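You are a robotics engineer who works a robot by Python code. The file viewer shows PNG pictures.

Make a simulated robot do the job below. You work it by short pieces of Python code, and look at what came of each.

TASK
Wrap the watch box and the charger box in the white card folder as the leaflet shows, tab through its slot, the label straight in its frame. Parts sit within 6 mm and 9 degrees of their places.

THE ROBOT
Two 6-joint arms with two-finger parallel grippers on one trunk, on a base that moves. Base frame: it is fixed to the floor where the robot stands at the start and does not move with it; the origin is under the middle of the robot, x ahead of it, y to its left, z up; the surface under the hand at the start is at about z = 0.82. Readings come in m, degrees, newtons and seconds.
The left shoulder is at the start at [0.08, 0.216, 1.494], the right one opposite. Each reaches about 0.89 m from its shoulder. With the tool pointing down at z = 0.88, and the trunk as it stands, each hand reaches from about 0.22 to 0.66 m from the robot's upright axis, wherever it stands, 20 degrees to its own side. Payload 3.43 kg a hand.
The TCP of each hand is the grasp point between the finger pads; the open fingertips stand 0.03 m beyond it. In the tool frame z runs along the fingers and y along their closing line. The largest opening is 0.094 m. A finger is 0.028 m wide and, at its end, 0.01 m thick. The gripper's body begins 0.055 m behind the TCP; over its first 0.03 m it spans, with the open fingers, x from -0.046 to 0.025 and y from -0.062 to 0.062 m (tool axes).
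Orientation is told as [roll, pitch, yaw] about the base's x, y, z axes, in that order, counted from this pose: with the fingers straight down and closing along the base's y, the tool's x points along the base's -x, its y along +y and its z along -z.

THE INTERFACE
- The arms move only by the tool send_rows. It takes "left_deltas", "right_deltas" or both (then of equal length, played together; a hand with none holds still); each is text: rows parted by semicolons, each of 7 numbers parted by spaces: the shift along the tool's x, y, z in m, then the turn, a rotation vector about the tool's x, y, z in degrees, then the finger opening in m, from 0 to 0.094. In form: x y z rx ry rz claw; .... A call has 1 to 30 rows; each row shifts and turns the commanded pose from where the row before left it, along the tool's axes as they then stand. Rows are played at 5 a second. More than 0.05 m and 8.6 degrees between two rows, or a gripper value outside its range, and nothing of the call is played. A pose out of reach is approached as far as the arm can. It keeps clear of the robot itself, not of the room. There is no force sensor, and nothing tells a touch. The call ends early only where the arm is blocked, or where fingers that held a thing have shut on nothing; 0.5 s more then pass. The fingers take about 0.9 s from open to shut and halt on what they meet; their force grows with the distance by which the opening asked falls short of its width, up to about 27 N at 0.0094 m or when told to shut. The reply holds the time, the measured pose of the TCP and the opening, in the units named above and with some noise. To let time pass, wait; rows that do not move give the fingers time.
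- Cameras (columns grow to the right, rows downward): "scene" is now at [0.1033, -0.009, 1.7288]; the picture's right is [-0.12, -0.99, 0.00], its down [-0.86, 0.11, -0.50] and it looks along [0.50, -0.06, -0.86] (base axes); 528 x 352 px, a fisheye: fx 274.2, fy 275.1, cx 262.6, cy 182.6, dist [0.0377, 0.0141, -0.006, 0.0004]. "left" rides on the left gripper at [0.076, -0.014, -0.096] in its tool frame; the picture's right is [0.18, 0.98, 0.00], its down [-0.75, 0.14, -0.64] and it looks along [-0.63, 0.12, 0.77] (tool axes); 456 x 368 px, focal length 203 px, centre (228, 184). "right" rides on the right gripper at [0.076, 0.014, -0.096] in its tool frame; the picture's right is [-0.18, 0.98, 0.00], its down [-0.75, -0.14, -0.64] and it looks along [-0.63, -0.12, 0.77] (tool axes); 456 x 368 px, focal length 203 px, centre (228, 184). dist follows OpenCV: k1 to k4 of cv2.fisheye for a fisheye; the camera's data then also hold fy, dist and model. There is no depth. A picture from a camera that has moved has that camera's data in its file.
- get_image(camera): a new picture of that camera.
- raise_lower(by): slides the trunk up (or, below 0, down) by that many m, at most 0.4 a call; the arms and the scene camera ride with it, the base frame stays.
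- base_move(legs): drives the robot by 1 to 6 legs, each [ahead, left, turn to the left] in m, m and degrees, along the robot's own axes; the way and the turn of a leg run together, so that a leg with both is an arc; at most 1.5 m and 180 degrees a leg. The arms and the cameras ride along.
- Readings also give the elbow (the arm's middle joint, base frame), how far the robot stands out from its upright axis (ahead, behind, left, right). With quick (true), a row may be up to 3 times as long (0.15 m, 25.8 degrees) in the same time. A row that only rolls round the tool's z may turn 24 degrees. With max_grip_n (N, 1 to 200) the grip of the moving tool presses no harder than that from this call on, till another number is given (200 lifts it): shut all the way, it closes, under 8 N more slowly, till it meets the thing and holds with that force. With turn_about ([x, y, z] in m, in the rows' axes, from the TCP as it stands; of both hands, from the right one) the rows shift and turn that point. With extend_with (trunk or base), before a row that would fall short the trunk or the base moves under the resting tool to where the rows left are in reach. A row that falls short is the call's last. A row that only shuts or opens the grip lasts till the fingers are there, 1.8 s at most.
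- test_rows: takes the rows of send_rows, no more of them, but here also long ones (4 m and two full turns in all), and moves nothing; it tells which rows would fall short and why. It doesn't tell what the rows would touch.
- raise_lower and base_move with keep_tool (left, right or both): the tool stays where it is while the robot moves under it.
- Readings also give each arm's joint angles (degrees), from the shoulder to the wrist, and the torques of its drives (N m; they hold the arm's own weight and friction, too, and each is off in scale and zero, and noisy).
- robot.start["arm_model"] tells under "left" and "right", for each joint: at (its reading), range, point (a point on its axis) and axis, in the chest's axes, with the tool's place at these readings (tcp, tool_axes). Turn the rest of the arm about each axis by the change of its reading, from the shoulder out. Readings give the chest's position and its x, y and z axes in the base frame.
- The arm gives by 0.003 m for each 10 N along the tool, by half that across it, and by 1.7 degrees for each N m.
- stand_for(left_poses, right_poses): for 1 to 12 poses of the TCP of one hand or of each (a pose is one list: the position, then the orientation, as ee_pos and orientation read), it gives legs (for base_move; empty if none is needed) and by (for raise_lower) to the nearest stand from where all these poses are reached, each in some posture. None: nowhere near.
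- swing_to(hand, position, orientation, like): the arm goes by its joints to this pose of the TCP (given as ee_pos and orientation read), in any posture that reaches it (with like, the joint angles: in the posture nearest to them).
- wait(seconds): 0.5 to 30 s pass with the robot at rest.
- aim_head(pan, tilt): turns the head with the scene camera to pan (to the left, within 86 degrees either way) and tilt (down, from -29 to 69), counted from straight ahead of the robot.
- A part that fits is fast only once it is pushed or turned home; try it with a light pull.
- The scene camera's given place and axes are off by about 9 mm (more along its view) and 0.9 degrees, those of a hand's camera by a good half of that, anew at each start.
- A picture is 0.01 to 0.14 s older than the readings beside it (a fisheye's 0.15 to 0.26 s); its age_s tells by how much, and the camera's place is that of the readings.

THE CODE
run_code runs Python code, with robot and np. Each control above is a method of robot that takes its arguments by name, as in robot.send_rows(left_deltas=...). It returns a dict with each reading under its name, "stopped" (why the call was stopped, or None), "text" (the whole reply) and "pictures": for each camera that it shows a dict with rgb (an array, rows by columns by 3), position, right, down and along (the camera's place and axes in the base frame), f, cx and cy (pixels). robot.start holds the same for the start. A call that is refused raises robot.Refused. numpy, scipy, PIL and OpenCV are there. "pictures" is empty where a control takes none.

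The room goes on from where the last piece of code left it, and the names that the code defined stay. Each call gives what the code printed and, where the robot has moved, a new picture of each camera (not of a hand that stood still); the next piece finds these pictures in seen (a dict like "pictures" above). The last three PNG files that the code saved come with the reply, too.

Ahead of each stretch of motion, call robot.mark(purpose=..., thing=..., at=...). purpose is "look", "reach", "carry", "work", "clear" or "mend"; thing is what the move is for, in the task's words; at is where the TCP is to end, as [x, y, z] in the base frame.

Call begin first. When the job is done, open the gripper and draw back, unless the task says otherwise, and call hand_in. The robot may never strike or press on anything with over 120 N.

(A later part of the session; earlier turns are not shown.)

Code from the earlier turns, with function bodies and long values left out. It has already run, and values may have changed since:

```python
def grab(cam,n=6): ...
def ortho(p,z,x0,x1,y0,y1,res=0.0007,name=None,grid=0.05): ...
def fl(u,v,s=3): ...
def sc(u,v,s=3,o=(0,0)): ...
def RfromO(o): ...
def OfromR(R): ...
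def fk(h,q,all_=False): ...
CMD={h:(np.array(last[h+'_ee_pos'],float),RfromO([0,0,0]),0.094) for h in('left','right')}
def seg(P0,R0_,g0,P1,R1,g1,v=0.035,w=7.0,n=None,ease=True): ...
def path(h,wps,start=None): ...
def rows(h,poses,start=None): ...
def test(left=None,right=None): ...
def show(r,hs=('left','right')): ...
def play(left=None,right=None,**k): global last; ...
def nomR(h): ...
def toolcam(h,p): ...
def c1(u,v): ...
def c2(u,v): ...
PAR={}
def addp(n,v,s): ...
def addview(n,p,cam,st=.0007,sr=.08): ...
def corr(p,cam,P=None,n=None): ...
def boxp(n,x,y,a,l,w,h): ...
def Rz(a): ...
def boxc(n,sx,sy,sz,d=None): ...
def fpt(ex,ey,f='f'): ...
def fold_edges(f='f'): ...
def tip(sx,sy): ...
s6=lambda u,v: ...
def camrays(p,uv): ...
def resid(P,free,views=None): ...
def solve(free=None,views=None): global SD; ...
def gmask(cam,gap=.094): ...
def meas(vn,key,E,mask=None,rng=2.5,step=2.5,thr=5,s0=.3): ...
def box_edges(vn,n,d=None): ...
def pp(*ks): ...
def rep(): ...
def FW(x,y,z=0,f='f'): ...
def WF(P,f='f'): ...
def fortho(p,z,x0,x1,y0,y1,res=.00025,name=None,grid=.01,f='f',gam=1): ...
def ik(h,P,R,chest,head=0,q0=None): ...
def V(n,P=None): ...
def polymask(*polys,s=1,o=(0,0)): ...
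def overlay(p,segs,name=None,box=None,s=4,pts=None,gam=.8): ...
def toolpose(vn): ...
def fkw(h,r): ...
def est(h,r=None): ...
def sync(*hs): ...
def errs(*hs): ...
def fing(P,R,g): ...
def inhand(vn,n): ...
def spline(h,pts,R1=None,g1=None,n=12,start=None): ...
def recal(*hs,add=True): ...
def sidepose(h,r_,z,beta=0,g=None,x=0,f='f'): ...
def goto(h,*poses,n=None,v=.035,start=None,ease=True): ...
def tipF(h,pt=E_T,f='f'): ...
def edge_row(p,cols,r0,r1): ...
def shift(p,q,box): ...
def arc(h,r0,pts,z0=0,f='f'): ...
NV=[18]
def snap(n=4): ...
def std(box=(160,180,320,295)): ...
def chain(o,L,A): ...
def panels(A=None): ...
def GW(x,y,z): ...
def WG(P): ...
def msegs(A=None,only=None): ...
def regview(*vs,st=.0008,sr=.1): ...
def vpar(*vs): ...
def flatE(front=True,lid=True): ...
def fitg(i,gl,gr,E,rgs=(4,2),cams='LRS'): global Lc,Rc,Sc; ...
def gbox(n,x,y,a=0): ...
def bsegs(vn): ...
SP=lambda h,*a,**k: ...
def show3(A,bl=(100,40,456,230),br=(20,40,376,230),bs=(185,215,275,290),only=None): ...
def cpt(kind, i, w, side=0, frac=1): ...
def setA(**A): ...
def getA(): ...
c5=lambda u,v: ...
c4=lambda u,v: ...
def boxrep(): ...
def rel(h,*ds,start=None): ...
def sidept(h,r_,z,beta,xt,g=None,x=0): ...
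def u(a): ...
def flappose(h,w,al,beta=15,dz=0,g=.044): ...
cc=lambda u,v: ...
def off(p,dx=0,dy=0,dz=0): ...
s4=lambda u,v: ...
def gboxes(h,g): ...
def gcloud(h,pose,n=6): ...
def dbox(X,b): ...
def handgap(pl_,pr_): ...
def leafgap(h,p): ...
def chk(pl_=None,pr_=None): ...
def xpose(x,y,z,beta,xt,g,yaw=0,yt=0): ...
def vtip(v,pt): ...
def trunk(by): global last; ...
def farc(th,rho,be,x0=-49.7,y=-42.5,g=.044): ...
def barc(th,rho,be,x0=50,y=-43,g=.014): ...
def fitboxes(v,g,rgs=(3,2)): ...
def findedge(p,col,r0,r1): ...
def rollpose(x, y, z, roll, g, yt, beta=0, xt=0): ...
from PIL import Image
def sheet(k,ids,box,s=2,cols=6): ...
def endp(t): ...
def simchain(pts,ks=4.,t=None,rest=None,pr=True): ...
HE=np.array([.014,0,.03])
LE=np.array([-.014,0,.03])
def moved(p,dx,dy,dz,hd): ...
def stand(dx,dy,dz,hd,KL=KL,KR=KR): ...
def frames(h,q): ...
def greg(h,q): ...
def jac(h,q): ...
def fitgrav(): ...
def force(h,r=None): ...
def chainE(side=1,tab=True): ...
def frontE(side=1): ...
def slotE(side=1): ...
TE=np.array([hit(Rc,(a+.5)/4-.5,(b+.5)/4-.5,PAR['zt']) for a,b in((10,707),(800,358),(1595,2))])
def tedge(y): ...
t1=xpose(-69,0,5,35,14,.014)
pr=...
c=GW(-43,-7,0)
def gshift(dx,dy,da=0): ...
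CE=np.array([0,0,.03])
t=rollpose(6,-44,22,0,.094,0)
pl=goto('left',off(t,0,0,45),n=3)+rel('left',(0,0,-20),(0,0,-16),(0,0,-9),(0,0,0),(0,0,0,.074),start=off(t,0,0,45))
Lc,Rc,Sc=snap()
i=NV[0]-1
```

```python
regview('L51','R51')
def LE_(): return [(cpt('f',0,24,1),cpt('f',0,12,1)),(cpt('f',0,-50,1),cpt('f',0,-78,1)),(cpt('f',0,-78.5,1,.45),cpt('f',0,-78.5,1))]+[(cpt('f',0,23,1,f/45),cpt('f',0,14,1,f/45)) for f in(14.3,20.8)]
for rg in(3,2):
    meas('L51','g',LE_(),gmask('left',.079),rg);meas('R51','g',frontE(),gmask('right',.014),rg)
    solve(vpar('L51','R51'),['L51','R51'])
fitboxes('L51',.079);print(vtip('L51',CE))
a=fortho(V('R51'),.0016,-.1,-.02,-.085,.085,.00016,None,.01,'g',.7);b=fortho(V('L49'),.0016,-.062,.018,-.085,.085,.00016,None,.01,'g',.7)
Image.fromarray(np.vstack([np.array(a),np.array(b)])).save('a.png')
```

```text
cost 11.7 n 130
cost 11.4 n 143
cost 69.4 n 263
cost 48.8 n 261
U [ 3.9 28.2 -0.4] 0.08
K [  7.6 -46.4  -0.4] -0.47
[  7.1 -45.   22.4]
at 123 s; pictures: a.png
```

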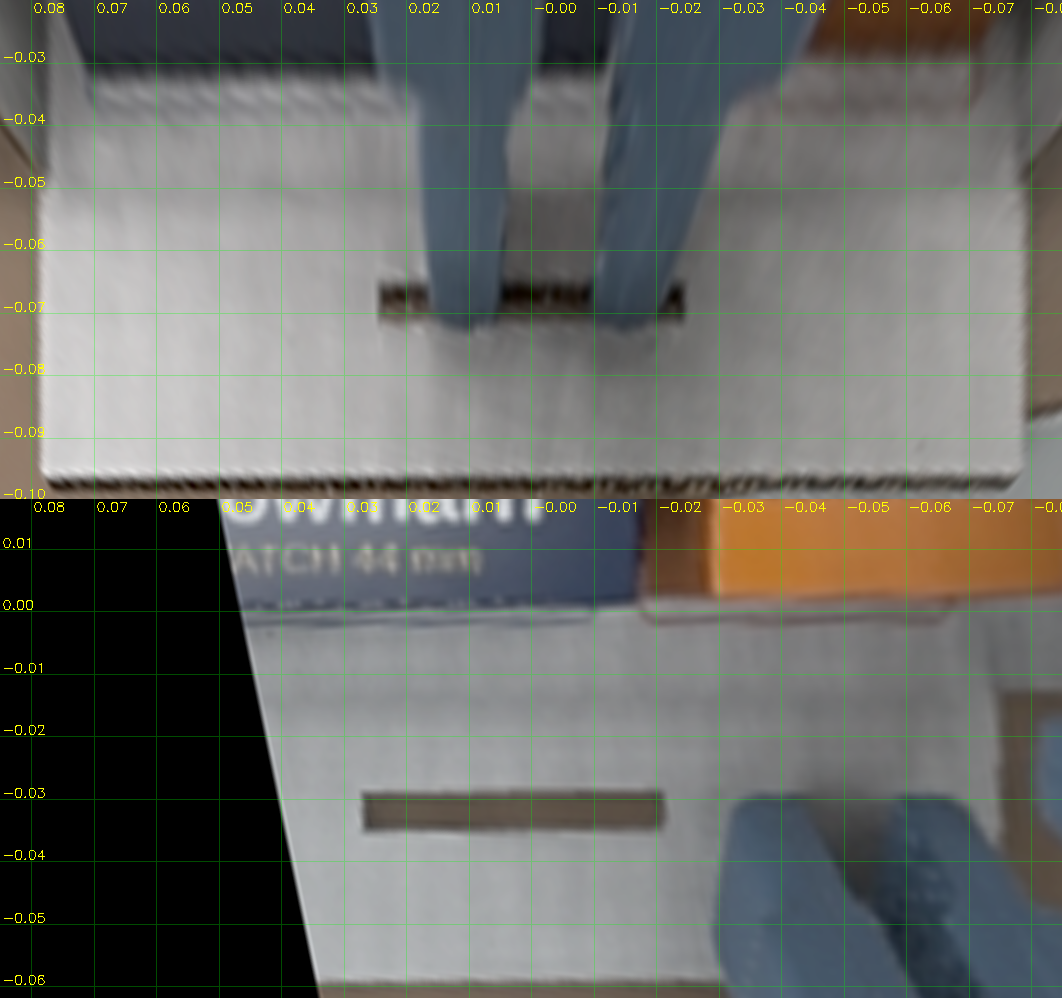

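```python
pl=rel('left',(-3,0,1),(-4.3,0.3,-.5),(0,0,0))
robot.mark(purpose='mend',thing='charger box: centre it in its frame',at=pl[-1][0].tolist())
play(pl);print(force('left'),force('right'));Lc,Rc,Sc=snap();i=NV[0]-1
regview('L52','R52')
for rg in(3,2):
    meas('L52','g',LE_(),gmask('left',.079),rg);meas('R52','g',frontE(),gmask('right',.014),rg)
    solve(vpar('L52','R52'),['L52','R52'])
gbox('K',.5,-46.2);fitboxes('L52',.079);print(vtip('L52',CE),tipF('left',CE,'g'))
fortho(V('R52'),.0016,-.1,-.02,-.085,.085,.00016,'b.png',.01,'g',.7)
overlay(V('L52'),msegs({},['fw','slot','bw','lid'])+bsegs(f'L{i}'),'a.png',(60,0,400,220),3)
```

```text
left [0.4613 0.0532 0.873 ] [  0.1  -0.1 -85.2] gap 0.0784 | err mm [-0.3 -2.   0.1] deg [-0.09 -0.11  0.16]
   q [-30.4  23.1   0.   66.7   0.  -89.7 -54.6] tq [ 0.1  16.3   0.31  7.43 -0.08  0.06 -0.01]
t 123.6 stopped None chest [-0.0441  0.0915  1.4339]
[-0.  -0.   1.8] [-5.6  3.4 -5.9]
views 52
cost 14.5 n 121
cost 14.1 n 140
cost 58.2 n 263
cost 64.5 n 266
U [ 4.1 28.2 -0.4] -0.02
K [  0.1 -46.   -0.4] -0.22
[ -0.3 -44.4  23.3] (array([ -1.3, -45.1,  22.6]), array([ -1.3, -43.7,  22.5]))
at 124 s; pictures: scene, left, b.png, a.png
```

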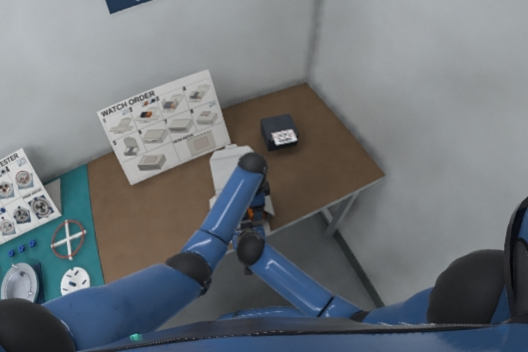

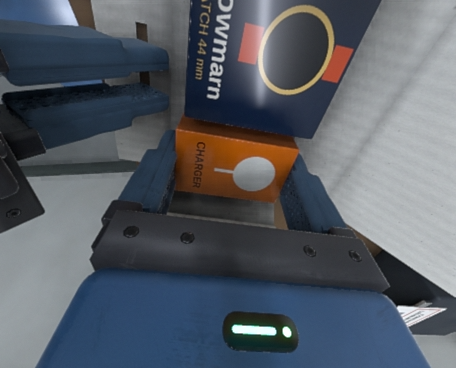

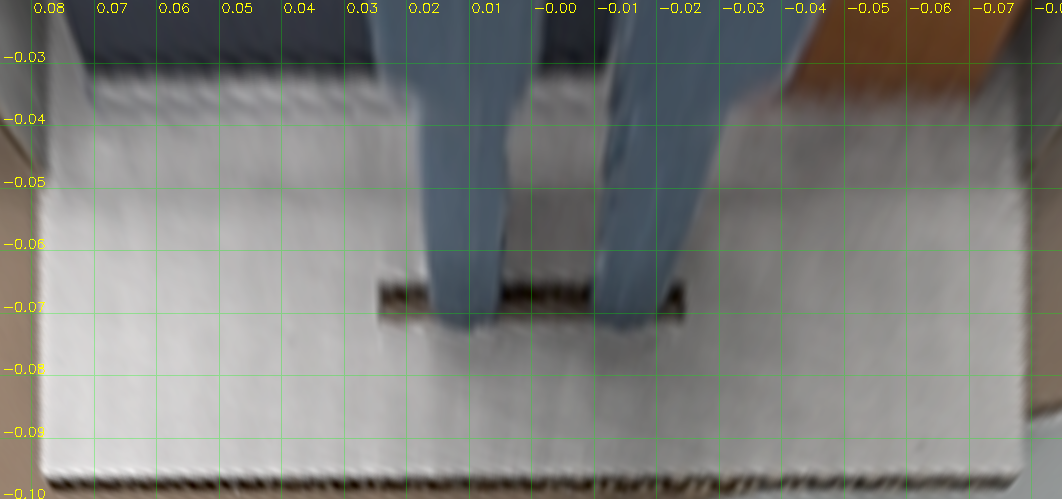

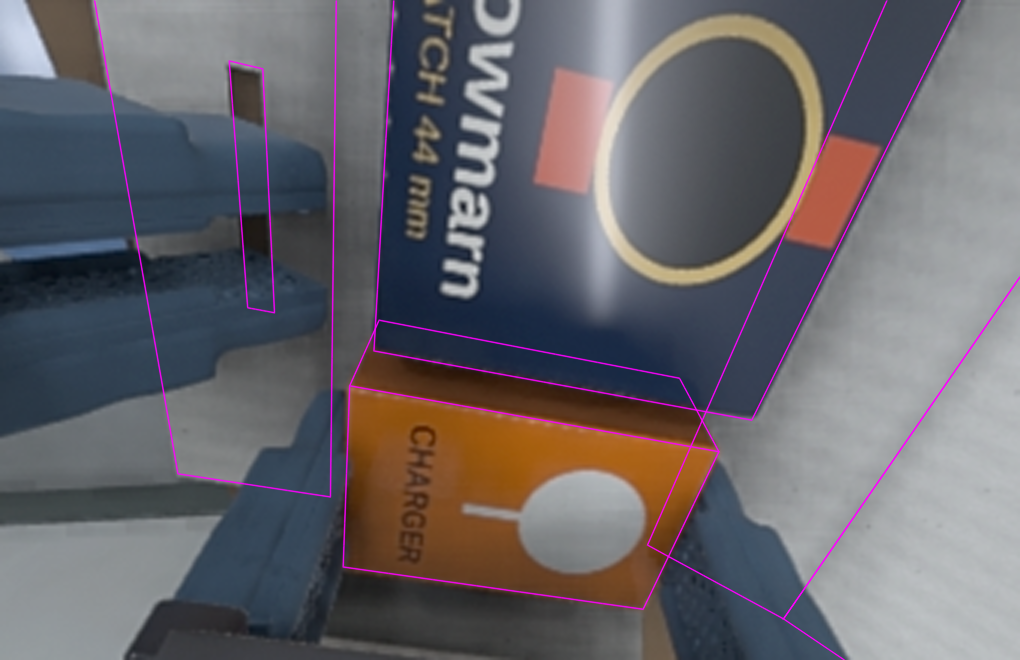

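```python
pl=rel('left',(.3,0,-1.5),(0,0,0,.094));pr=[xpose(-72.3,-2,-2.5,35,14,.014),xpose(-71.3,-2,-1,35,14,.014)]
robot.mark(purpose='clear',thing='charger box',at=pl[-1][0].tolist())
play(pl+pl[-1:],pr+[xpose(-71,-2,5,35,14,.014)])
tl=rollpose(3,26,22,0,.094,0)
pl=[CMD['left']]+goto('left',tl,n=5);pl+=pl[-1:]*3
pr=spline('right',[xpose(-80,-50,26,35,-14,0)[0],xpose(-102,-78,15,35,-14,0)[0]],xpose(0,0,0,35,-14,0)[1],n=4)+[xpose(x,-82,z,35,-14,.014) for x,z in((-104,1),(-102,-9),(-96,-12),(-93,-11),(-93,-11))]
chk(pl,pr);test(pl,pr)
robot.mark(purpose='reach',thing='watch box (hold the folder down) and the front wall from below',at=tl[0].tolist())
play(pl,pr);print(force('left'),force('right'));recal('left','right');Lc,Rc,Sc=snap();i=NV[0]-1
print(vtip(f'L{i}',CE),tipF('left',CE,'g'),vtip(f'R{i}',LE),tipF('right',LE,'g'))
overlay(Lc,msegs({},['fw','slot','bw','lid'])+bsegs(f'L{i}')+[(TE[0],TE[2])],'a.png',(60,0,400,220),4)
overlay(Rc,msegs({},['fw','slot'])+bsegs(f'R{i}')+[(TE[0],TE[2])],'b.png',(150,80,456,230),4)
```

```text
left [0.4616 0.0521 0.8723] [  0.   -0.1 -85.2] gap 0.0935 | err mm [-0.3 -3.2  0.9] deg [-0.1  -0.01  0.16]
   q [-30.3  23.2   0.   66.3   0.  -89.4 -54.6] tq [ 0.32 15.53  0.45  6.89 -0.08  0.17 -0.05]
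right [0.384  0.0904 0.8548] [  0.  -34.8   4.9] gap 0.0135 | err mm [ 1.  -0.3 -3.2] deg [-0.02  0.2   0.26]
   q [-41.7  -6.8   0.   95.2 -22.7 -61.2  42.7] tq [-0.18  7.23 -0.53  7.33 -0.38  0.71 -0.01]
t 124.7 stopped None chest [-0.0446  0.0914  1.4339]
hand gap [-1, 17, 40, 63, 68, 71, 67, 64, 64]
leaflet [241, 238, 233, 227, 222, 218, 218, 218, 218]
lowest [[21, 21, 21, 22, 22, 22, 22, 22, 22], [9, 11, 5, -1, -15, -25, -28, -27, -27]]
every row is in reach
left [0.4604 0.1249 0.8725] [ -0.2  -0.2 -85.4] gap 0.0935 | err mm [ 0.2 -0.2  0.1] deg [-0.22  0.18 -0.04]
   q [-22.8  17.1   0.   75.7   0.3 -92.7 -62.4] tq [ 0.4  14.13  0.21  7.13 -0.1   0.11 -0.03]
right [0.3442 0.0062 0.8273] [  0.  -34.8   4.9] gap 0.0135 | err mm [-0.5 -1.1  1.3] deg [-0.02  0.2   0.26]
   q [-32.5 -18.5   0.   99.8 -19.5 -51.3  35.6] tq [ 0.64  3.07 -0.78  7.59 -0.21  0.72 -0.11]
t 126.7 stopped None chest [-0.0441  0.0914  1.4339]
[0.2 0.1 0.5] [-0.7  3.   2. ]
left recal [ 0.1 -0.2 -0.1] [-0.08  0.02 -0.03] act-cmd mm [[-0.0, -0.3, 0.4], [-0.2, 0.4, -0.4], [0.3, -0.1, -0.0]]
right recal [-0.2 -0.2  0.5] [0.01 0.13 0.13] act-cmd mm [[0.2, 0.1, -0.4], [-0.2, -0.1, 0.4]]
views 53
[ 3.6 25.1 21.9] (array([ 3.3, 25.5, 21.9]), array([ 3.1, 25.8, 21.9])) [-93.2 -81.6  -9.3] (array([-93.5, -82.1, -10.2]), array([-93.2, -82.1, -10.6]))
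at 127 s; pictures: scene, right, left, a.png, b.png
```

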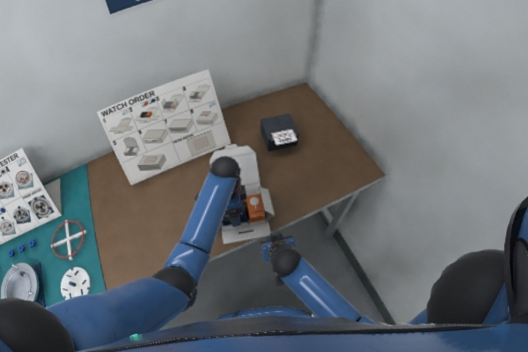

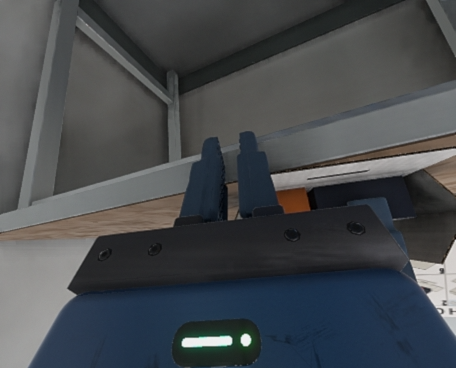

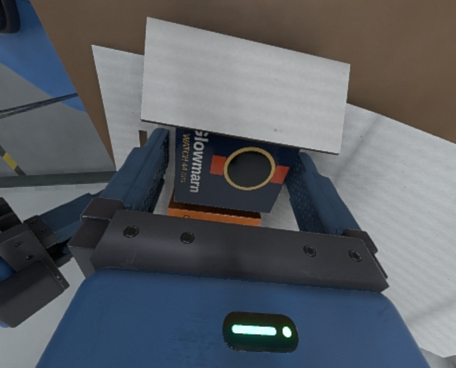

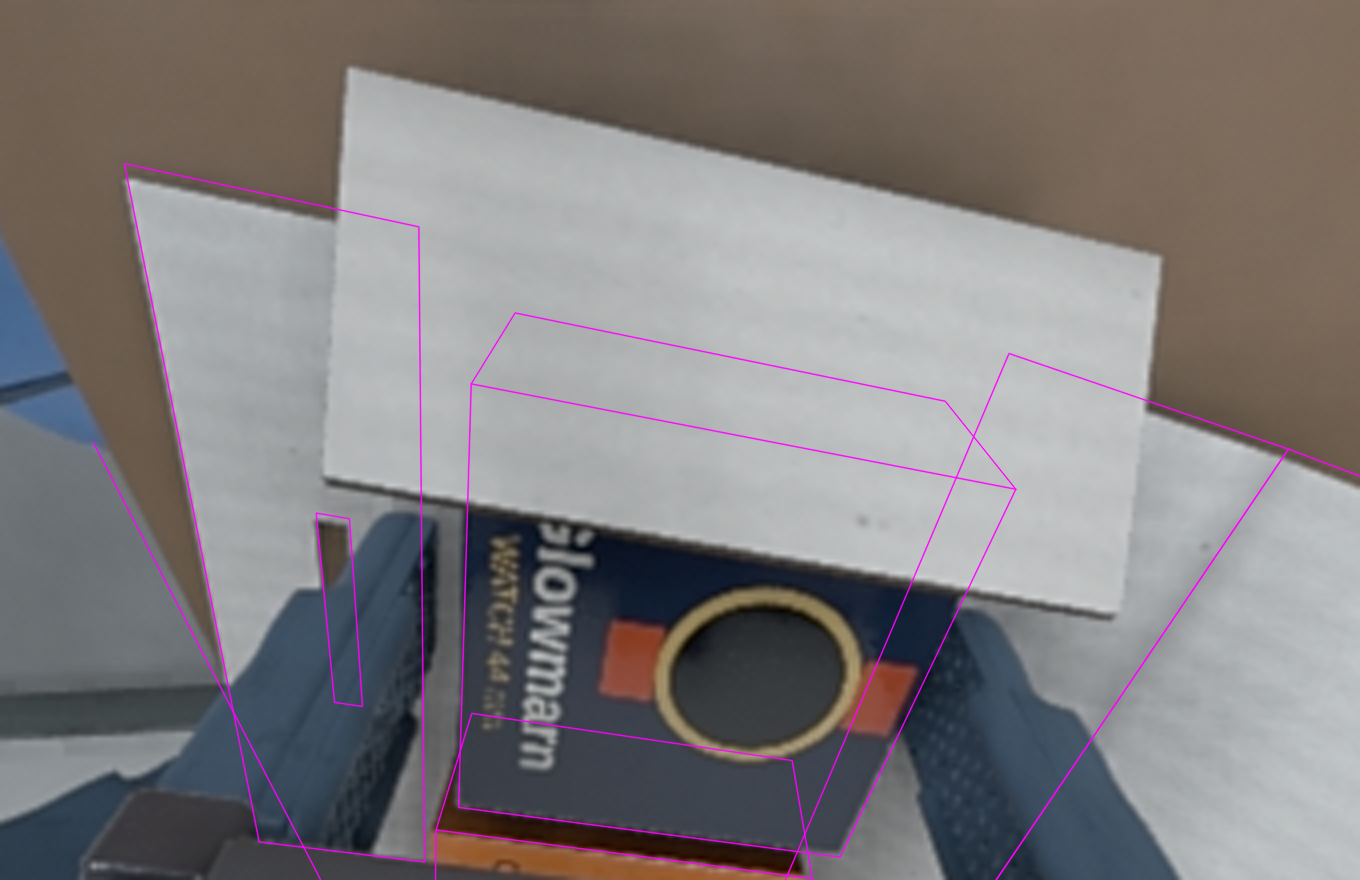

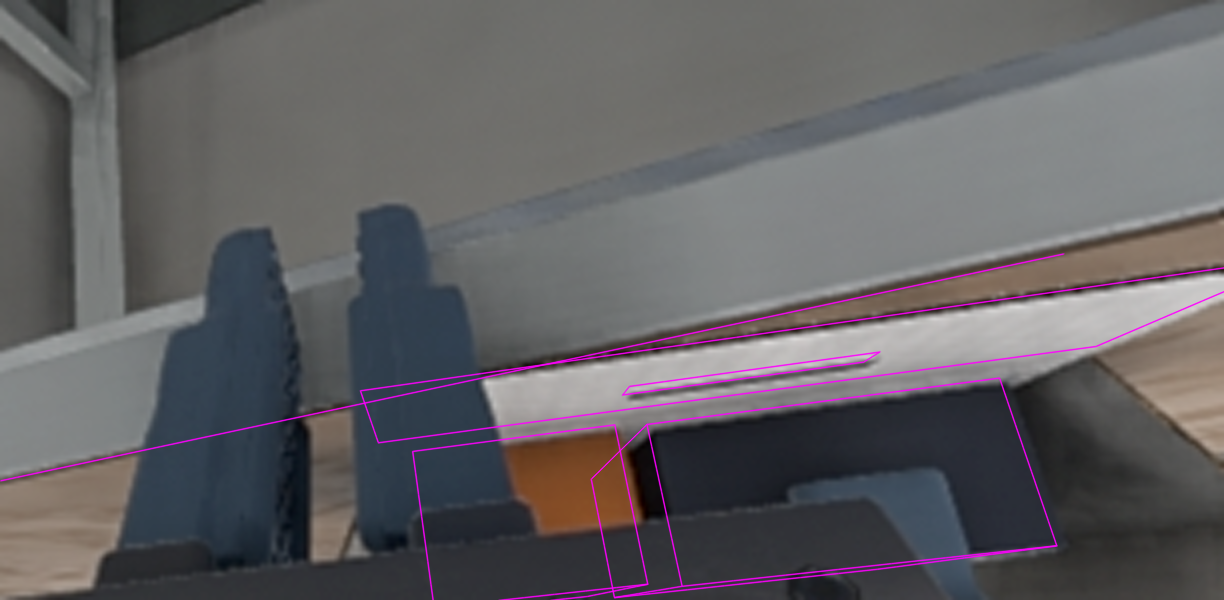

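```python
pl=rel('left',(0,0,0,.069),(-1.5,0,1),(-1.8,0,-.5),(0,0,-3),(0,0,-2),(0,0,0))
robot.mark(purpose='work',thing='watch box: centre it and hold the folder down with it',at=pl[-1][0].tolist())
play(pl);print(force('left'),force('right'));Lc,Rc,Sc=snap();i=NV[0]-1
regview('L54');gshift(0,-1)
for rg in(4,2):
    meas('L54','g',[(cpt('f',0,78,1),cpt('f',0,-15,1)),(cpt('f',0,78.5,1,.35),cpt('f',0,78.5,1)),(cpt('b',0,78.5,1,.6),cpt('b',0,78.5,1)),chainE()[1]],gmask('left',.079),rg)
    solve(['gx','gy','ga']+vpar('L54'),['L54'])
print(WF(GW(0,0,0))*1000,np.degrees(PAR['ga']));Lc=V('L54')
print(vtip(f'L{i}',CE),tipF('left',CE,'g'),vtip(f'R{i}',LE),tipF('right',LE,'g'))
gbox('U',.5,28.5);gbox('K',.3,-46)
overlay(Lc,msegs({},['fw','slot','bw','lid'])+bsegs(f'L{i}')+[(TE[0],TE[2])],'a.png',(60,0,400,220),4)
overlay(Rc,msegs({},['fw','slot'])+bsegs(f'R{i}')+[(TE[0],TE[2])],'b.png',(150,80,456,230),4)
pr=[xpose(x,-82,z,35,-14,.014) for x,z in((-92,-5),(-91.2,2),(-89,10),(-85,19),(-79,26),(-71.5,32),(-63,35.5),(-56,36.5),(-52,36.5),(-52,36.5))]
chk(None,pr);test(None,pr)
```

```text
left [0.4561 0.1243 0.8712] [ -0.1  -0.2 -85.4] gap 0.0781 | err mm [-0.9 -0.3  3.4] deg [-0.12  0.06 -0.01]
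   q [-23.   16.8   0.   75.8   0.3 -92.6 -62.1] tq [ 0.17 12.26  0.27  6.05 -0.08  0.78 -0.04]
t 128.7 stopped None chest [-0.0468  0.0913  1.4347]
[ 2.6 -1.4 -5.8] [1.1 3.3 0.2]
views 54
cost 0.8 n 109
cost 0.8 n 109
[-36.381   6.244   0.   ] 4.7572565043220125
[ 0.2 26.3 22.5] (array([-1.1, 26.8, 21.5]), array([-0.7, 27.4, 17.4])) [-95.3 -80.   -9.8] (array([-95.2, -79.8, -10.4]), array([-93.9, -80.3, -10.6]))
hand gap [63, 60, 57, 53, 47, 39, 31, 24, 21, 21]
leaflet [232, 232, 232, 232, 232, 232, 232, 232, 232, 232]
lowest [[17, 17, 17, 17, 17, 17, 17, 17, 17, 17], [-21, -14, -6, 3, 10, 16, 19, 20, 20, 20]]
every row is in reach
at 129 s; pictures: scene, left, a.png, b.png
```

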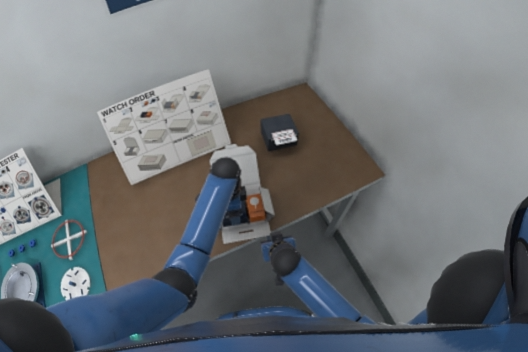

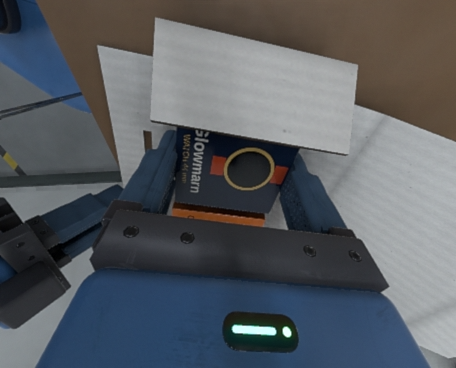

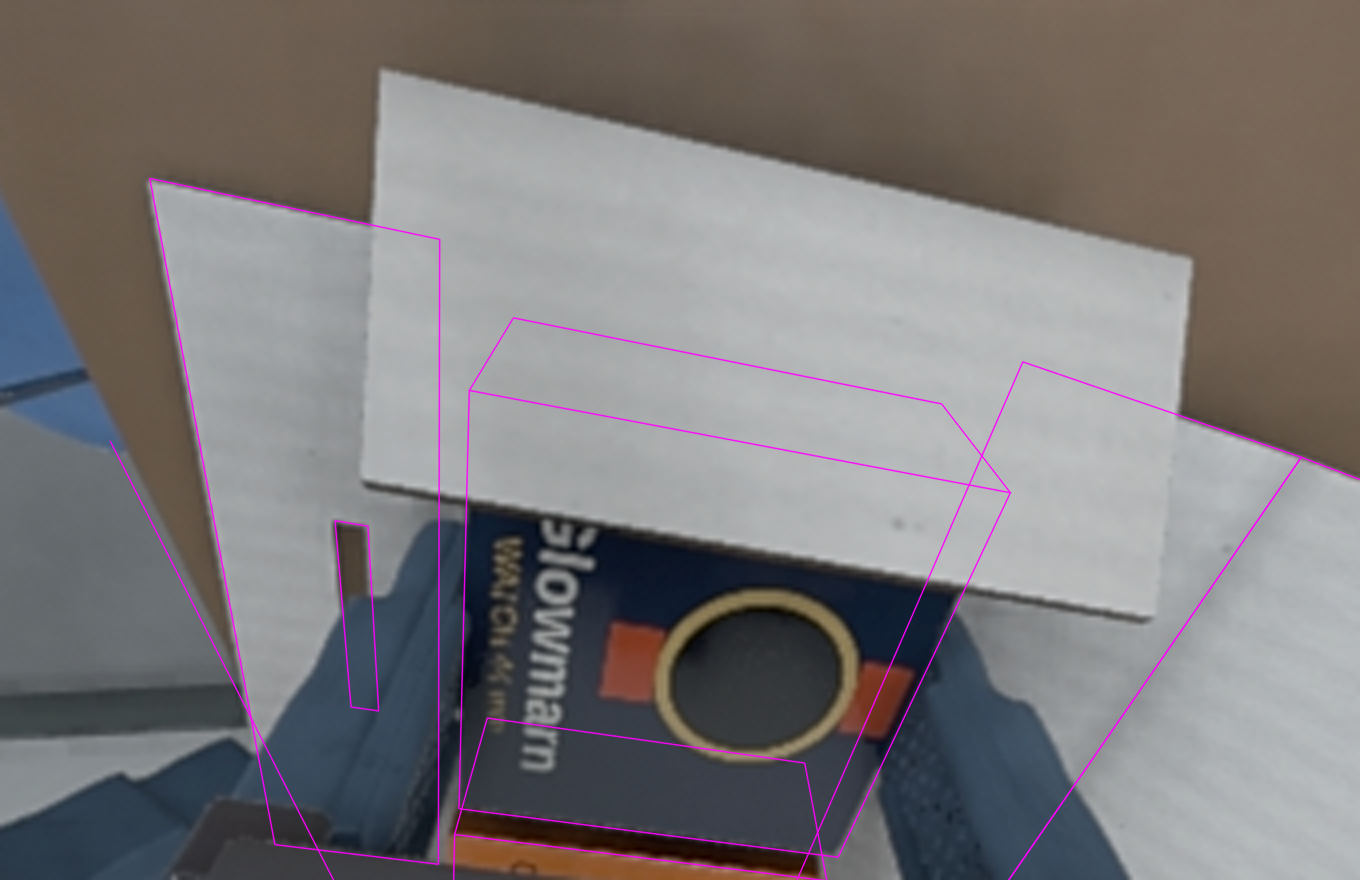

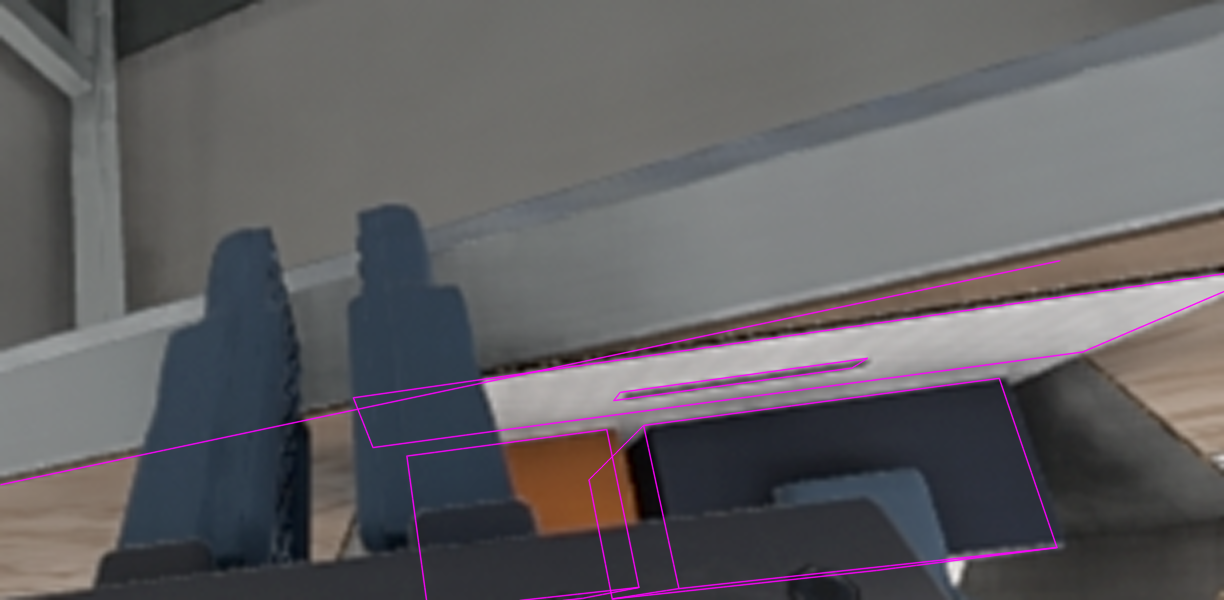

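```python
pl=rel('left',(-.5,0,-2.5))
pr=[CMD['right']]+[xpose(x+2,-81,z,35,-14,.014) for x,z in((-93.5,-8),(-92.5,-3),(-91.2,3),(-88.5,10.5),(-84.5,19),(-78.5,26),(-71,32),(-63,35.5),(-56,36.5),(-52,36.5),(-52,36.5))]
robot.mark(purpose='work',thing='card folder: fold the front wall up',at=pr[-1][0].tolist())
play(pl,pr);print(force('left'),force('right'));Lc,Rc,Sc=snap();i=NV[0]-1
print(vtip(f'L{i}',CE),tipF('left',CE,'g'),vtip(f'R{i}',LE),tipF('right',LE,'g'))
overlay(Lc,msegs(dict(fw=90),['fw','slot','bw','lid'])+bsegs(f'L{i}'),'a.png',(60,0,400,220),4)
overlay(Rc,msegs(dict(fw=90),['fw','slot']),'b.png',(150,40,456,230),4)
```

```text
left [0.4563 0.1242 0.8712] [ -0.1  -0.2 -85.2] gap 0.0781 | err mm [-0.2 -0.4  5.9] deg [-0.12  0.06  0.19]
   q [-23.   16.9   0.   75.7   0.3 -92.6 -62. ] tq [-0.25  9.92  0.3   3.53  0.14  0.72 -0.13]
right [0.3841 0.0104 0.873 ] [  0.  -35.1   4.7] gap 0.0135 | err mm [-4.2  0.3 -0.5] deg [ 0.01 -0.1  -0.06]
   q [-28.6 -14.    0.  104.6 -15.6 -59.   28. ] tq [ 0.69  7.01 -1.08  7.85 -0.46  1.15  0.  ]
t 131.2 stopped None chest [-0.0469  0.0913  1.4346]
[  2.   -2.2 -12.6] [ 4.9  2.  -0.4]
views 55
[-0.8 25.9 22. ] (array([-1.2, 26.5, 21.5]), array([-1.2, 27.4, 14.9])) [-52.2 -80.7  38.2] (array([-53.5, -80.3,  36.8]), array([-50. , -81. ,  36.5]))
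at 131 s; pictures: scene, right, a.png, b.png
```

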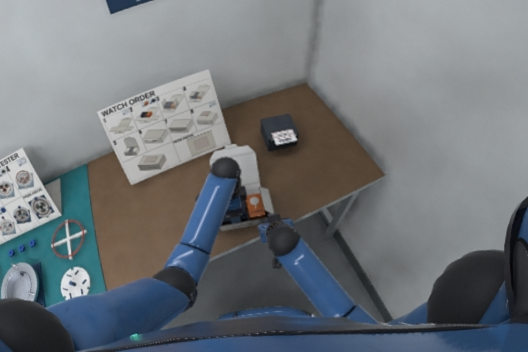

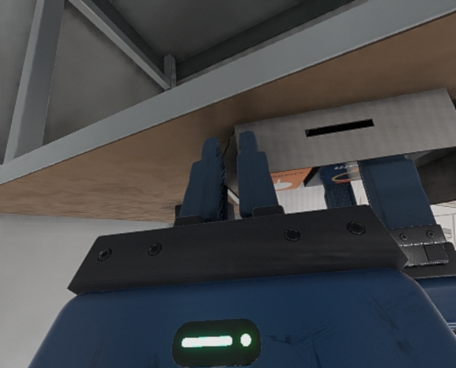

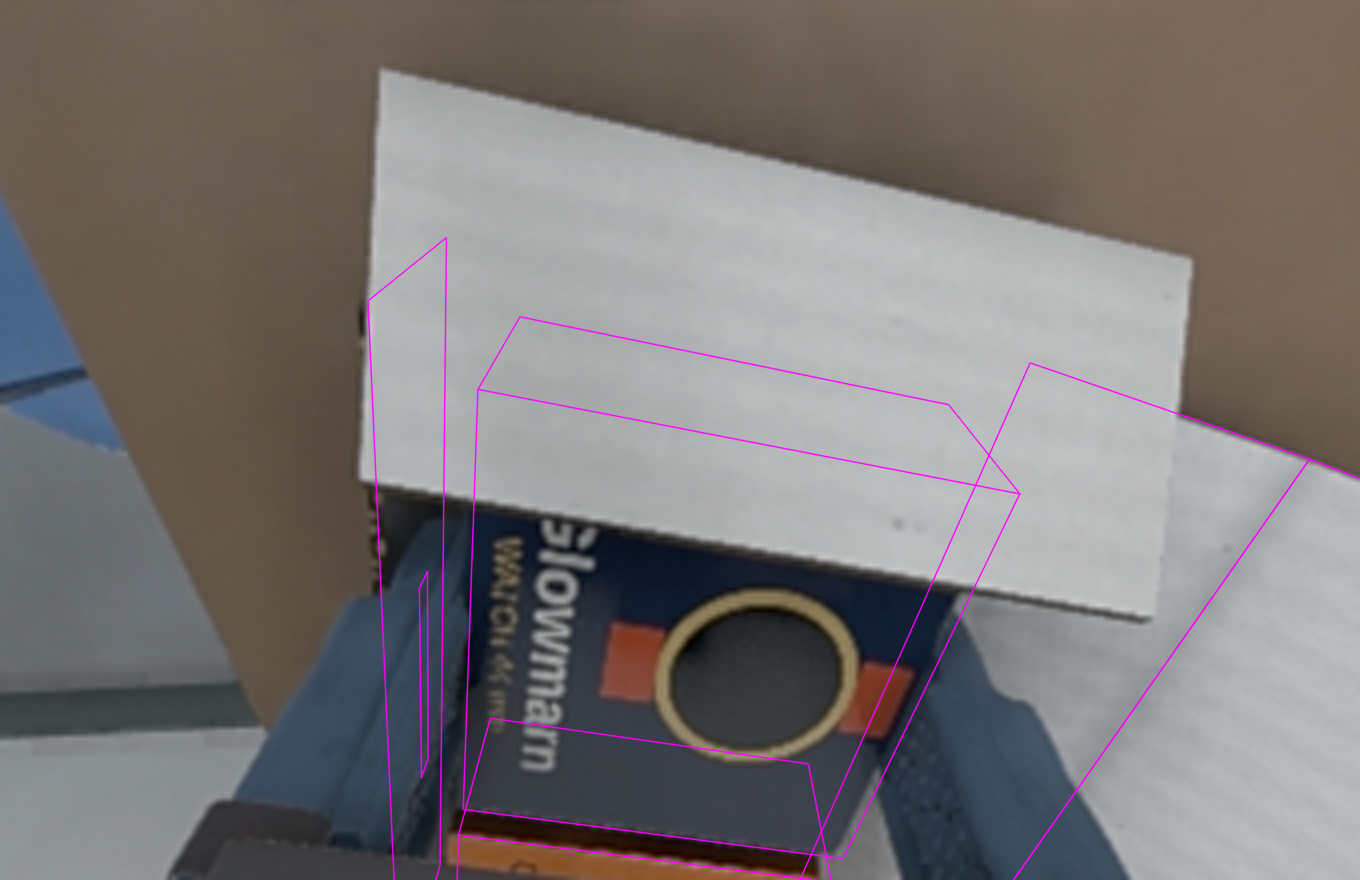

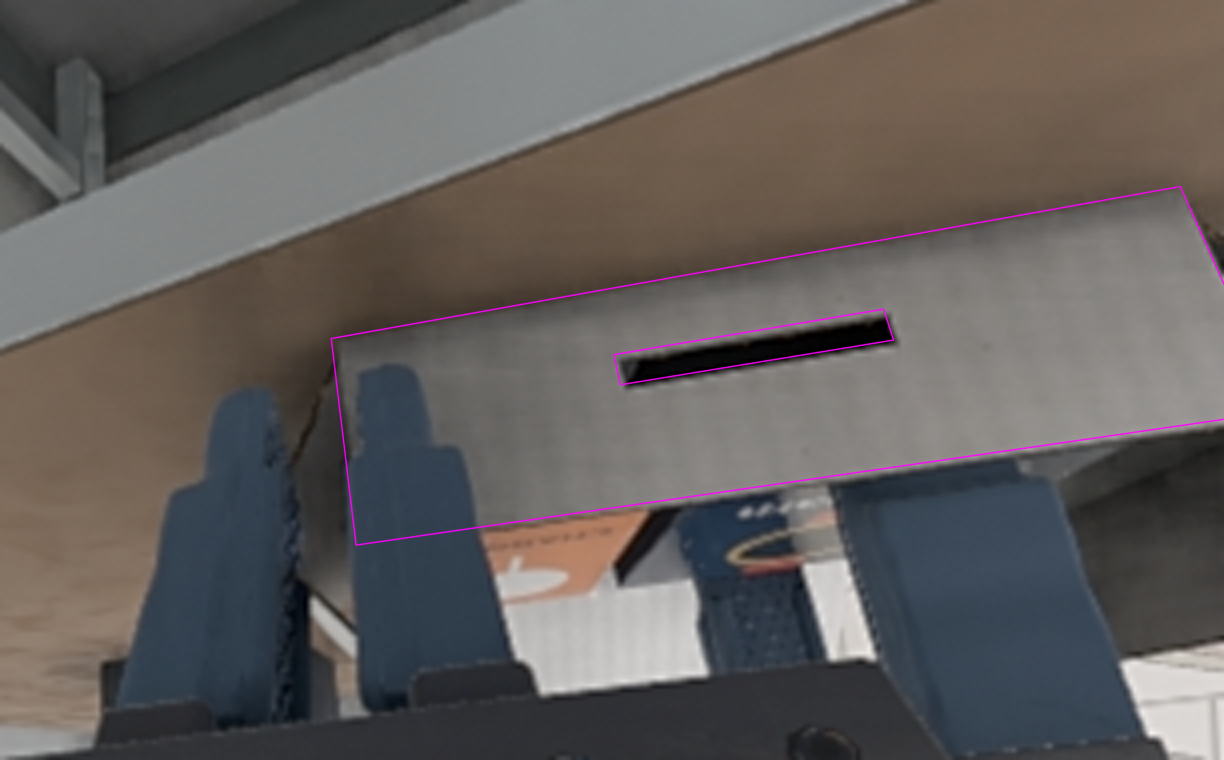

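```python
pr=[xpose(x,y,z,35,-14,g) for x,y,z,g in((-55,-81,36,.014),(-65,-80,33,.014),(-76,-70,26,.014),(-81,-48,21,.052),(-81,-22,19,.052),(-79,-4,18.5,.052),(-78,0,18.5,.052),(-78,0,18.5,.052))]
chk(None,pr);test(None,pr)
assert min(handgap(CMD['left'],p) for p in pr)>8
robot.mark(purpose='clear',thing='card folder: let the front wall go, stand by in front of it',at=pr[-1][0].tolist())
play(None,pr);print(force('left'),force('right'));Lc,Rc,Sc=snap();i=NV[0]-1
print(vtip(f'L{i}',CE),tipF('left',CE,'g'),vtip(f'R{i}',LE),tipF('right',LE,'g'))
overlay(Lc,sum([msegs(dict(fw=a),['fw']) for a in(40,55,70)],[]),'a.png',(60,0,400,220),4)
overlay(Rc,msegs(dict(fw=55),['fw','slot']),'b.png',(60,60,400,230),4)
```

```text
hand gap [23, 32, 42, 44, 35, 33, 32, 32]
leaflet [232, 232, 232, 232, 232, 232, 232, 232]
lowest [[15, 15, 15, 15, 15, 15, 15, 15], [20, 17, 10, 5, 3, 2, 2, 2]]
every row is in reach
right [0.3516 0.0878 0.8543] [ -0.1 -35.2   4.6] gap 0.052 | err mm [-2.1 -0.7 -1.2] deg [-0.07 -0.21 -0.21]
   q [-45.7 -10.5   0.   98.2 -25.3 -62.2  47.8] tq [ 0.42  6.77 -0.88  7.15 -0.36  0.7  -0.13]
t 133.6 stopped None chest [-0.0467  0.0913  1.4346]
[  2.7  -2.2 -13.1] [ 0.8  2.7 -0.7]
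views 56
[-0.8 25.9 22. ] (array([-1.6, 26.8, 21.2]), array([-1.2, 27.4, 14.9])) [-79.4  -0.8  18.4] (array([-79.9,  -0.6,  18. ]), array([-78. ,  -0. ,  18.5]))
at 134 s; pictures: scene, right, a.png, b.png
```

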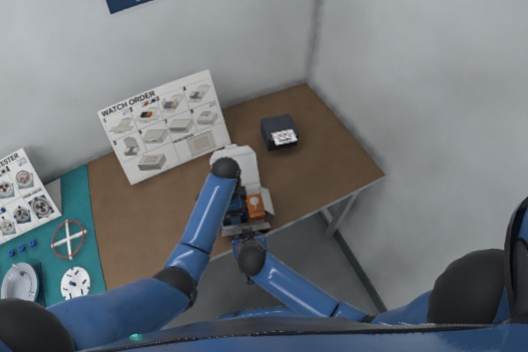

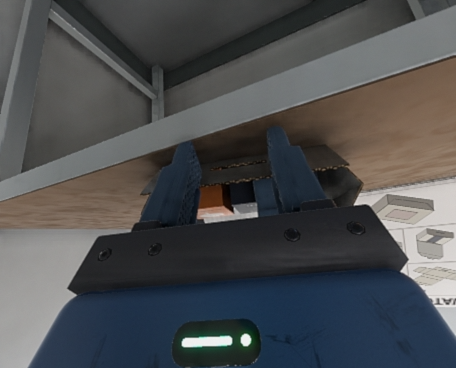

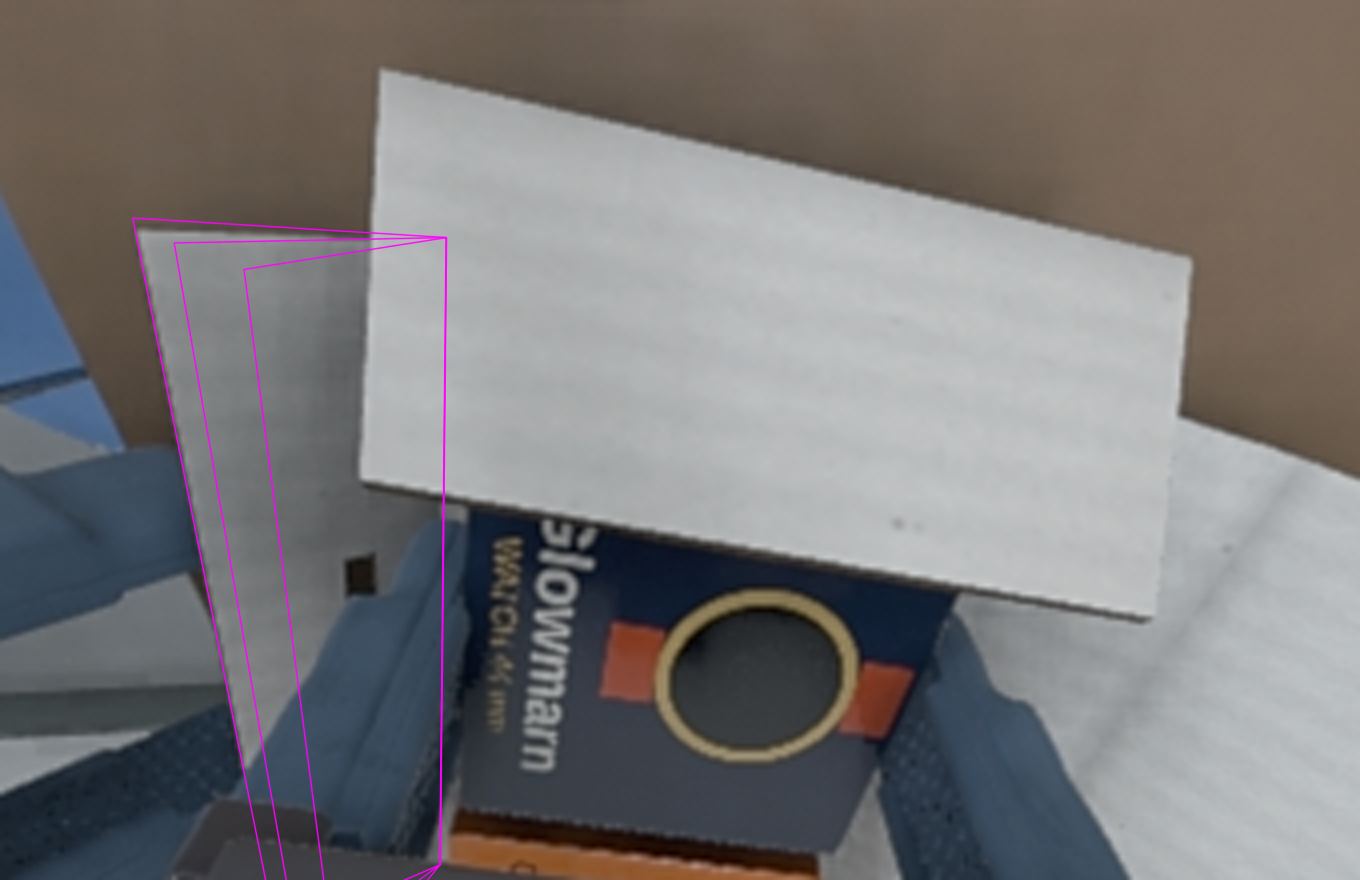

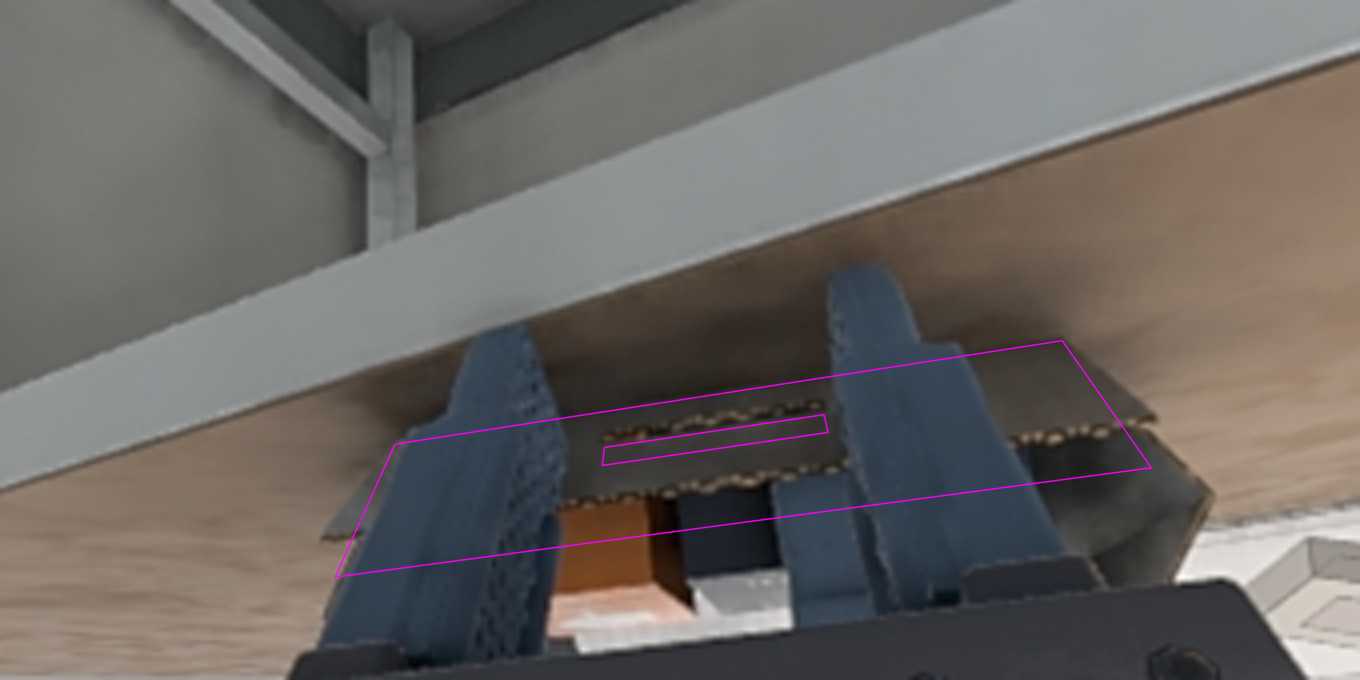

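```python
pr=[xpose(x,0,z,b,-14,.052) for x,z,b in((-74,24,38),(-67,30,42),(-59,34,46),(-52,35,48),(-48.8,35,48))]
chk(None,pr);test(None,pr)
assert min(handgap(CMD['left'],p) for p in pr)>8
robot.mark(purpose='work',thing='card folder: hold the front wall upright to set its crease',at=pr[-1][0].tolist())
play(None,pr);print(force('left'),force('right'))
for k in range(3):
    last=robot.wait(seconds=2);print(last['time'],force('right'),last['right_joint torques'])
Lc,Rc,Sc=snap();i=NV[0]-1
print(vtip(f'R{i}',LE),tipF('right',LE,'g'))
overlay(Lc,msegs(dict(fw=90),['fw']),'a.png',(60,0,400,220),3)
overlay(Rc,msegs(dict(fw=90),['fw','slot']),'b.png',(60,60,400,230),4)
```

```text
hand gap [28, 20, 12, 6, 3]
leaflet [232, 232, 232, 232, 232]
lowest [[15, 15, 15, 15, 15], [7, 11, 14, 14, 14]]
every row is in reach
Traceback (most recent call last):
  File "code91", line 3, in <module>
    assert min(handgap(CMD['left'],p) for p in pr)>8
           ^^^^^^^^^^^^^^^^^^^^^^^^^^^^^^^^^^^^^^^^^
AssertionError
at 134 s; pictures: scene
```

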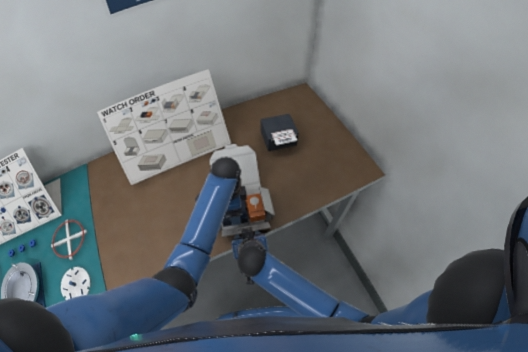

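```python
pr=[xpose(x,y,z,b,-14,.03) for x,y,z,b in((-77,-10,21,38),(-70,-22,28,42),(-60,-25,34,46),(-53,-25,35,48),(-49.3,-25,35,48))]
chk(None,pr);test(None,pr)
assert min(handgap(CMD['left'],p) for p in pr)>8
robot.mark(purpose='work',thing='card folder: hold the front wall upright to set its crease',at=pr[-1][0].tolist())
play(None,pr);print(force('left'),force('right'))
for k in range(3):
    last=robot.wait(seconds=2);print(last['time'],force('right'),last['right_joint torques'])
Lc,Rc,Sc=snap();i=NV[0]-1
print(vtip(f'R{i}',LE),tipF('right',LE,'g'))
overlay(Lc,msegs(dict(fw=90),['fw']),'a.png',(60,0,400,220),3)
overlay(Rc,msegs(dict(fw=90),['fw','slot']),'b.png',(60,60,400,230),4)
```

```text
hand gap [31, 26, 18, 14, 13]
leaflet [232, 232, 232, 232, 232]
lowest [[15, 15, 15, 15, 15], [4, 9, 14, 14, 14]]
every row is in reach
right [0.3778 0.065  0.8644] [ -0.3 -47.9   4.8] gap 0.03 | err mm [-3.6 -0.7 -0.7] deg [-0.21  0.08 -0.18]
   q [-42.7 -13.5   0.   97.1 -37.  -49.   53.7] tq [ 2.12  7.78 -1.02  8.19 -1.19  1.11 -0.05]
t 134.9 stopped None chest [-0.0469  0.0907  1.434 ]
[  1.1  -1.7 -12.1] [ 4.5  2.3 -0.5]
136.9 [3.  1.9 0.3] [1.86, 8.07, -0.9, 8.25, -1.15, 0.93, -0.06]
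138.9 [1.7 1.9 1.2] [1.99, 7.75, -0.79, 8.53, -1.07, 0.9, -0.06]
140.9 [2.1 2.1 0.7] [1.55, 7.75, -0.95, 8.23, -1.11, 0.93, -0.06]
views 57
[-51.1 -26.5  35.6] (array([-52.1, -26.2,  34.6]), array([-49.3, -25. ,  35. ]))
at 141 s; pictures: scene, right, a.png, b.png
```

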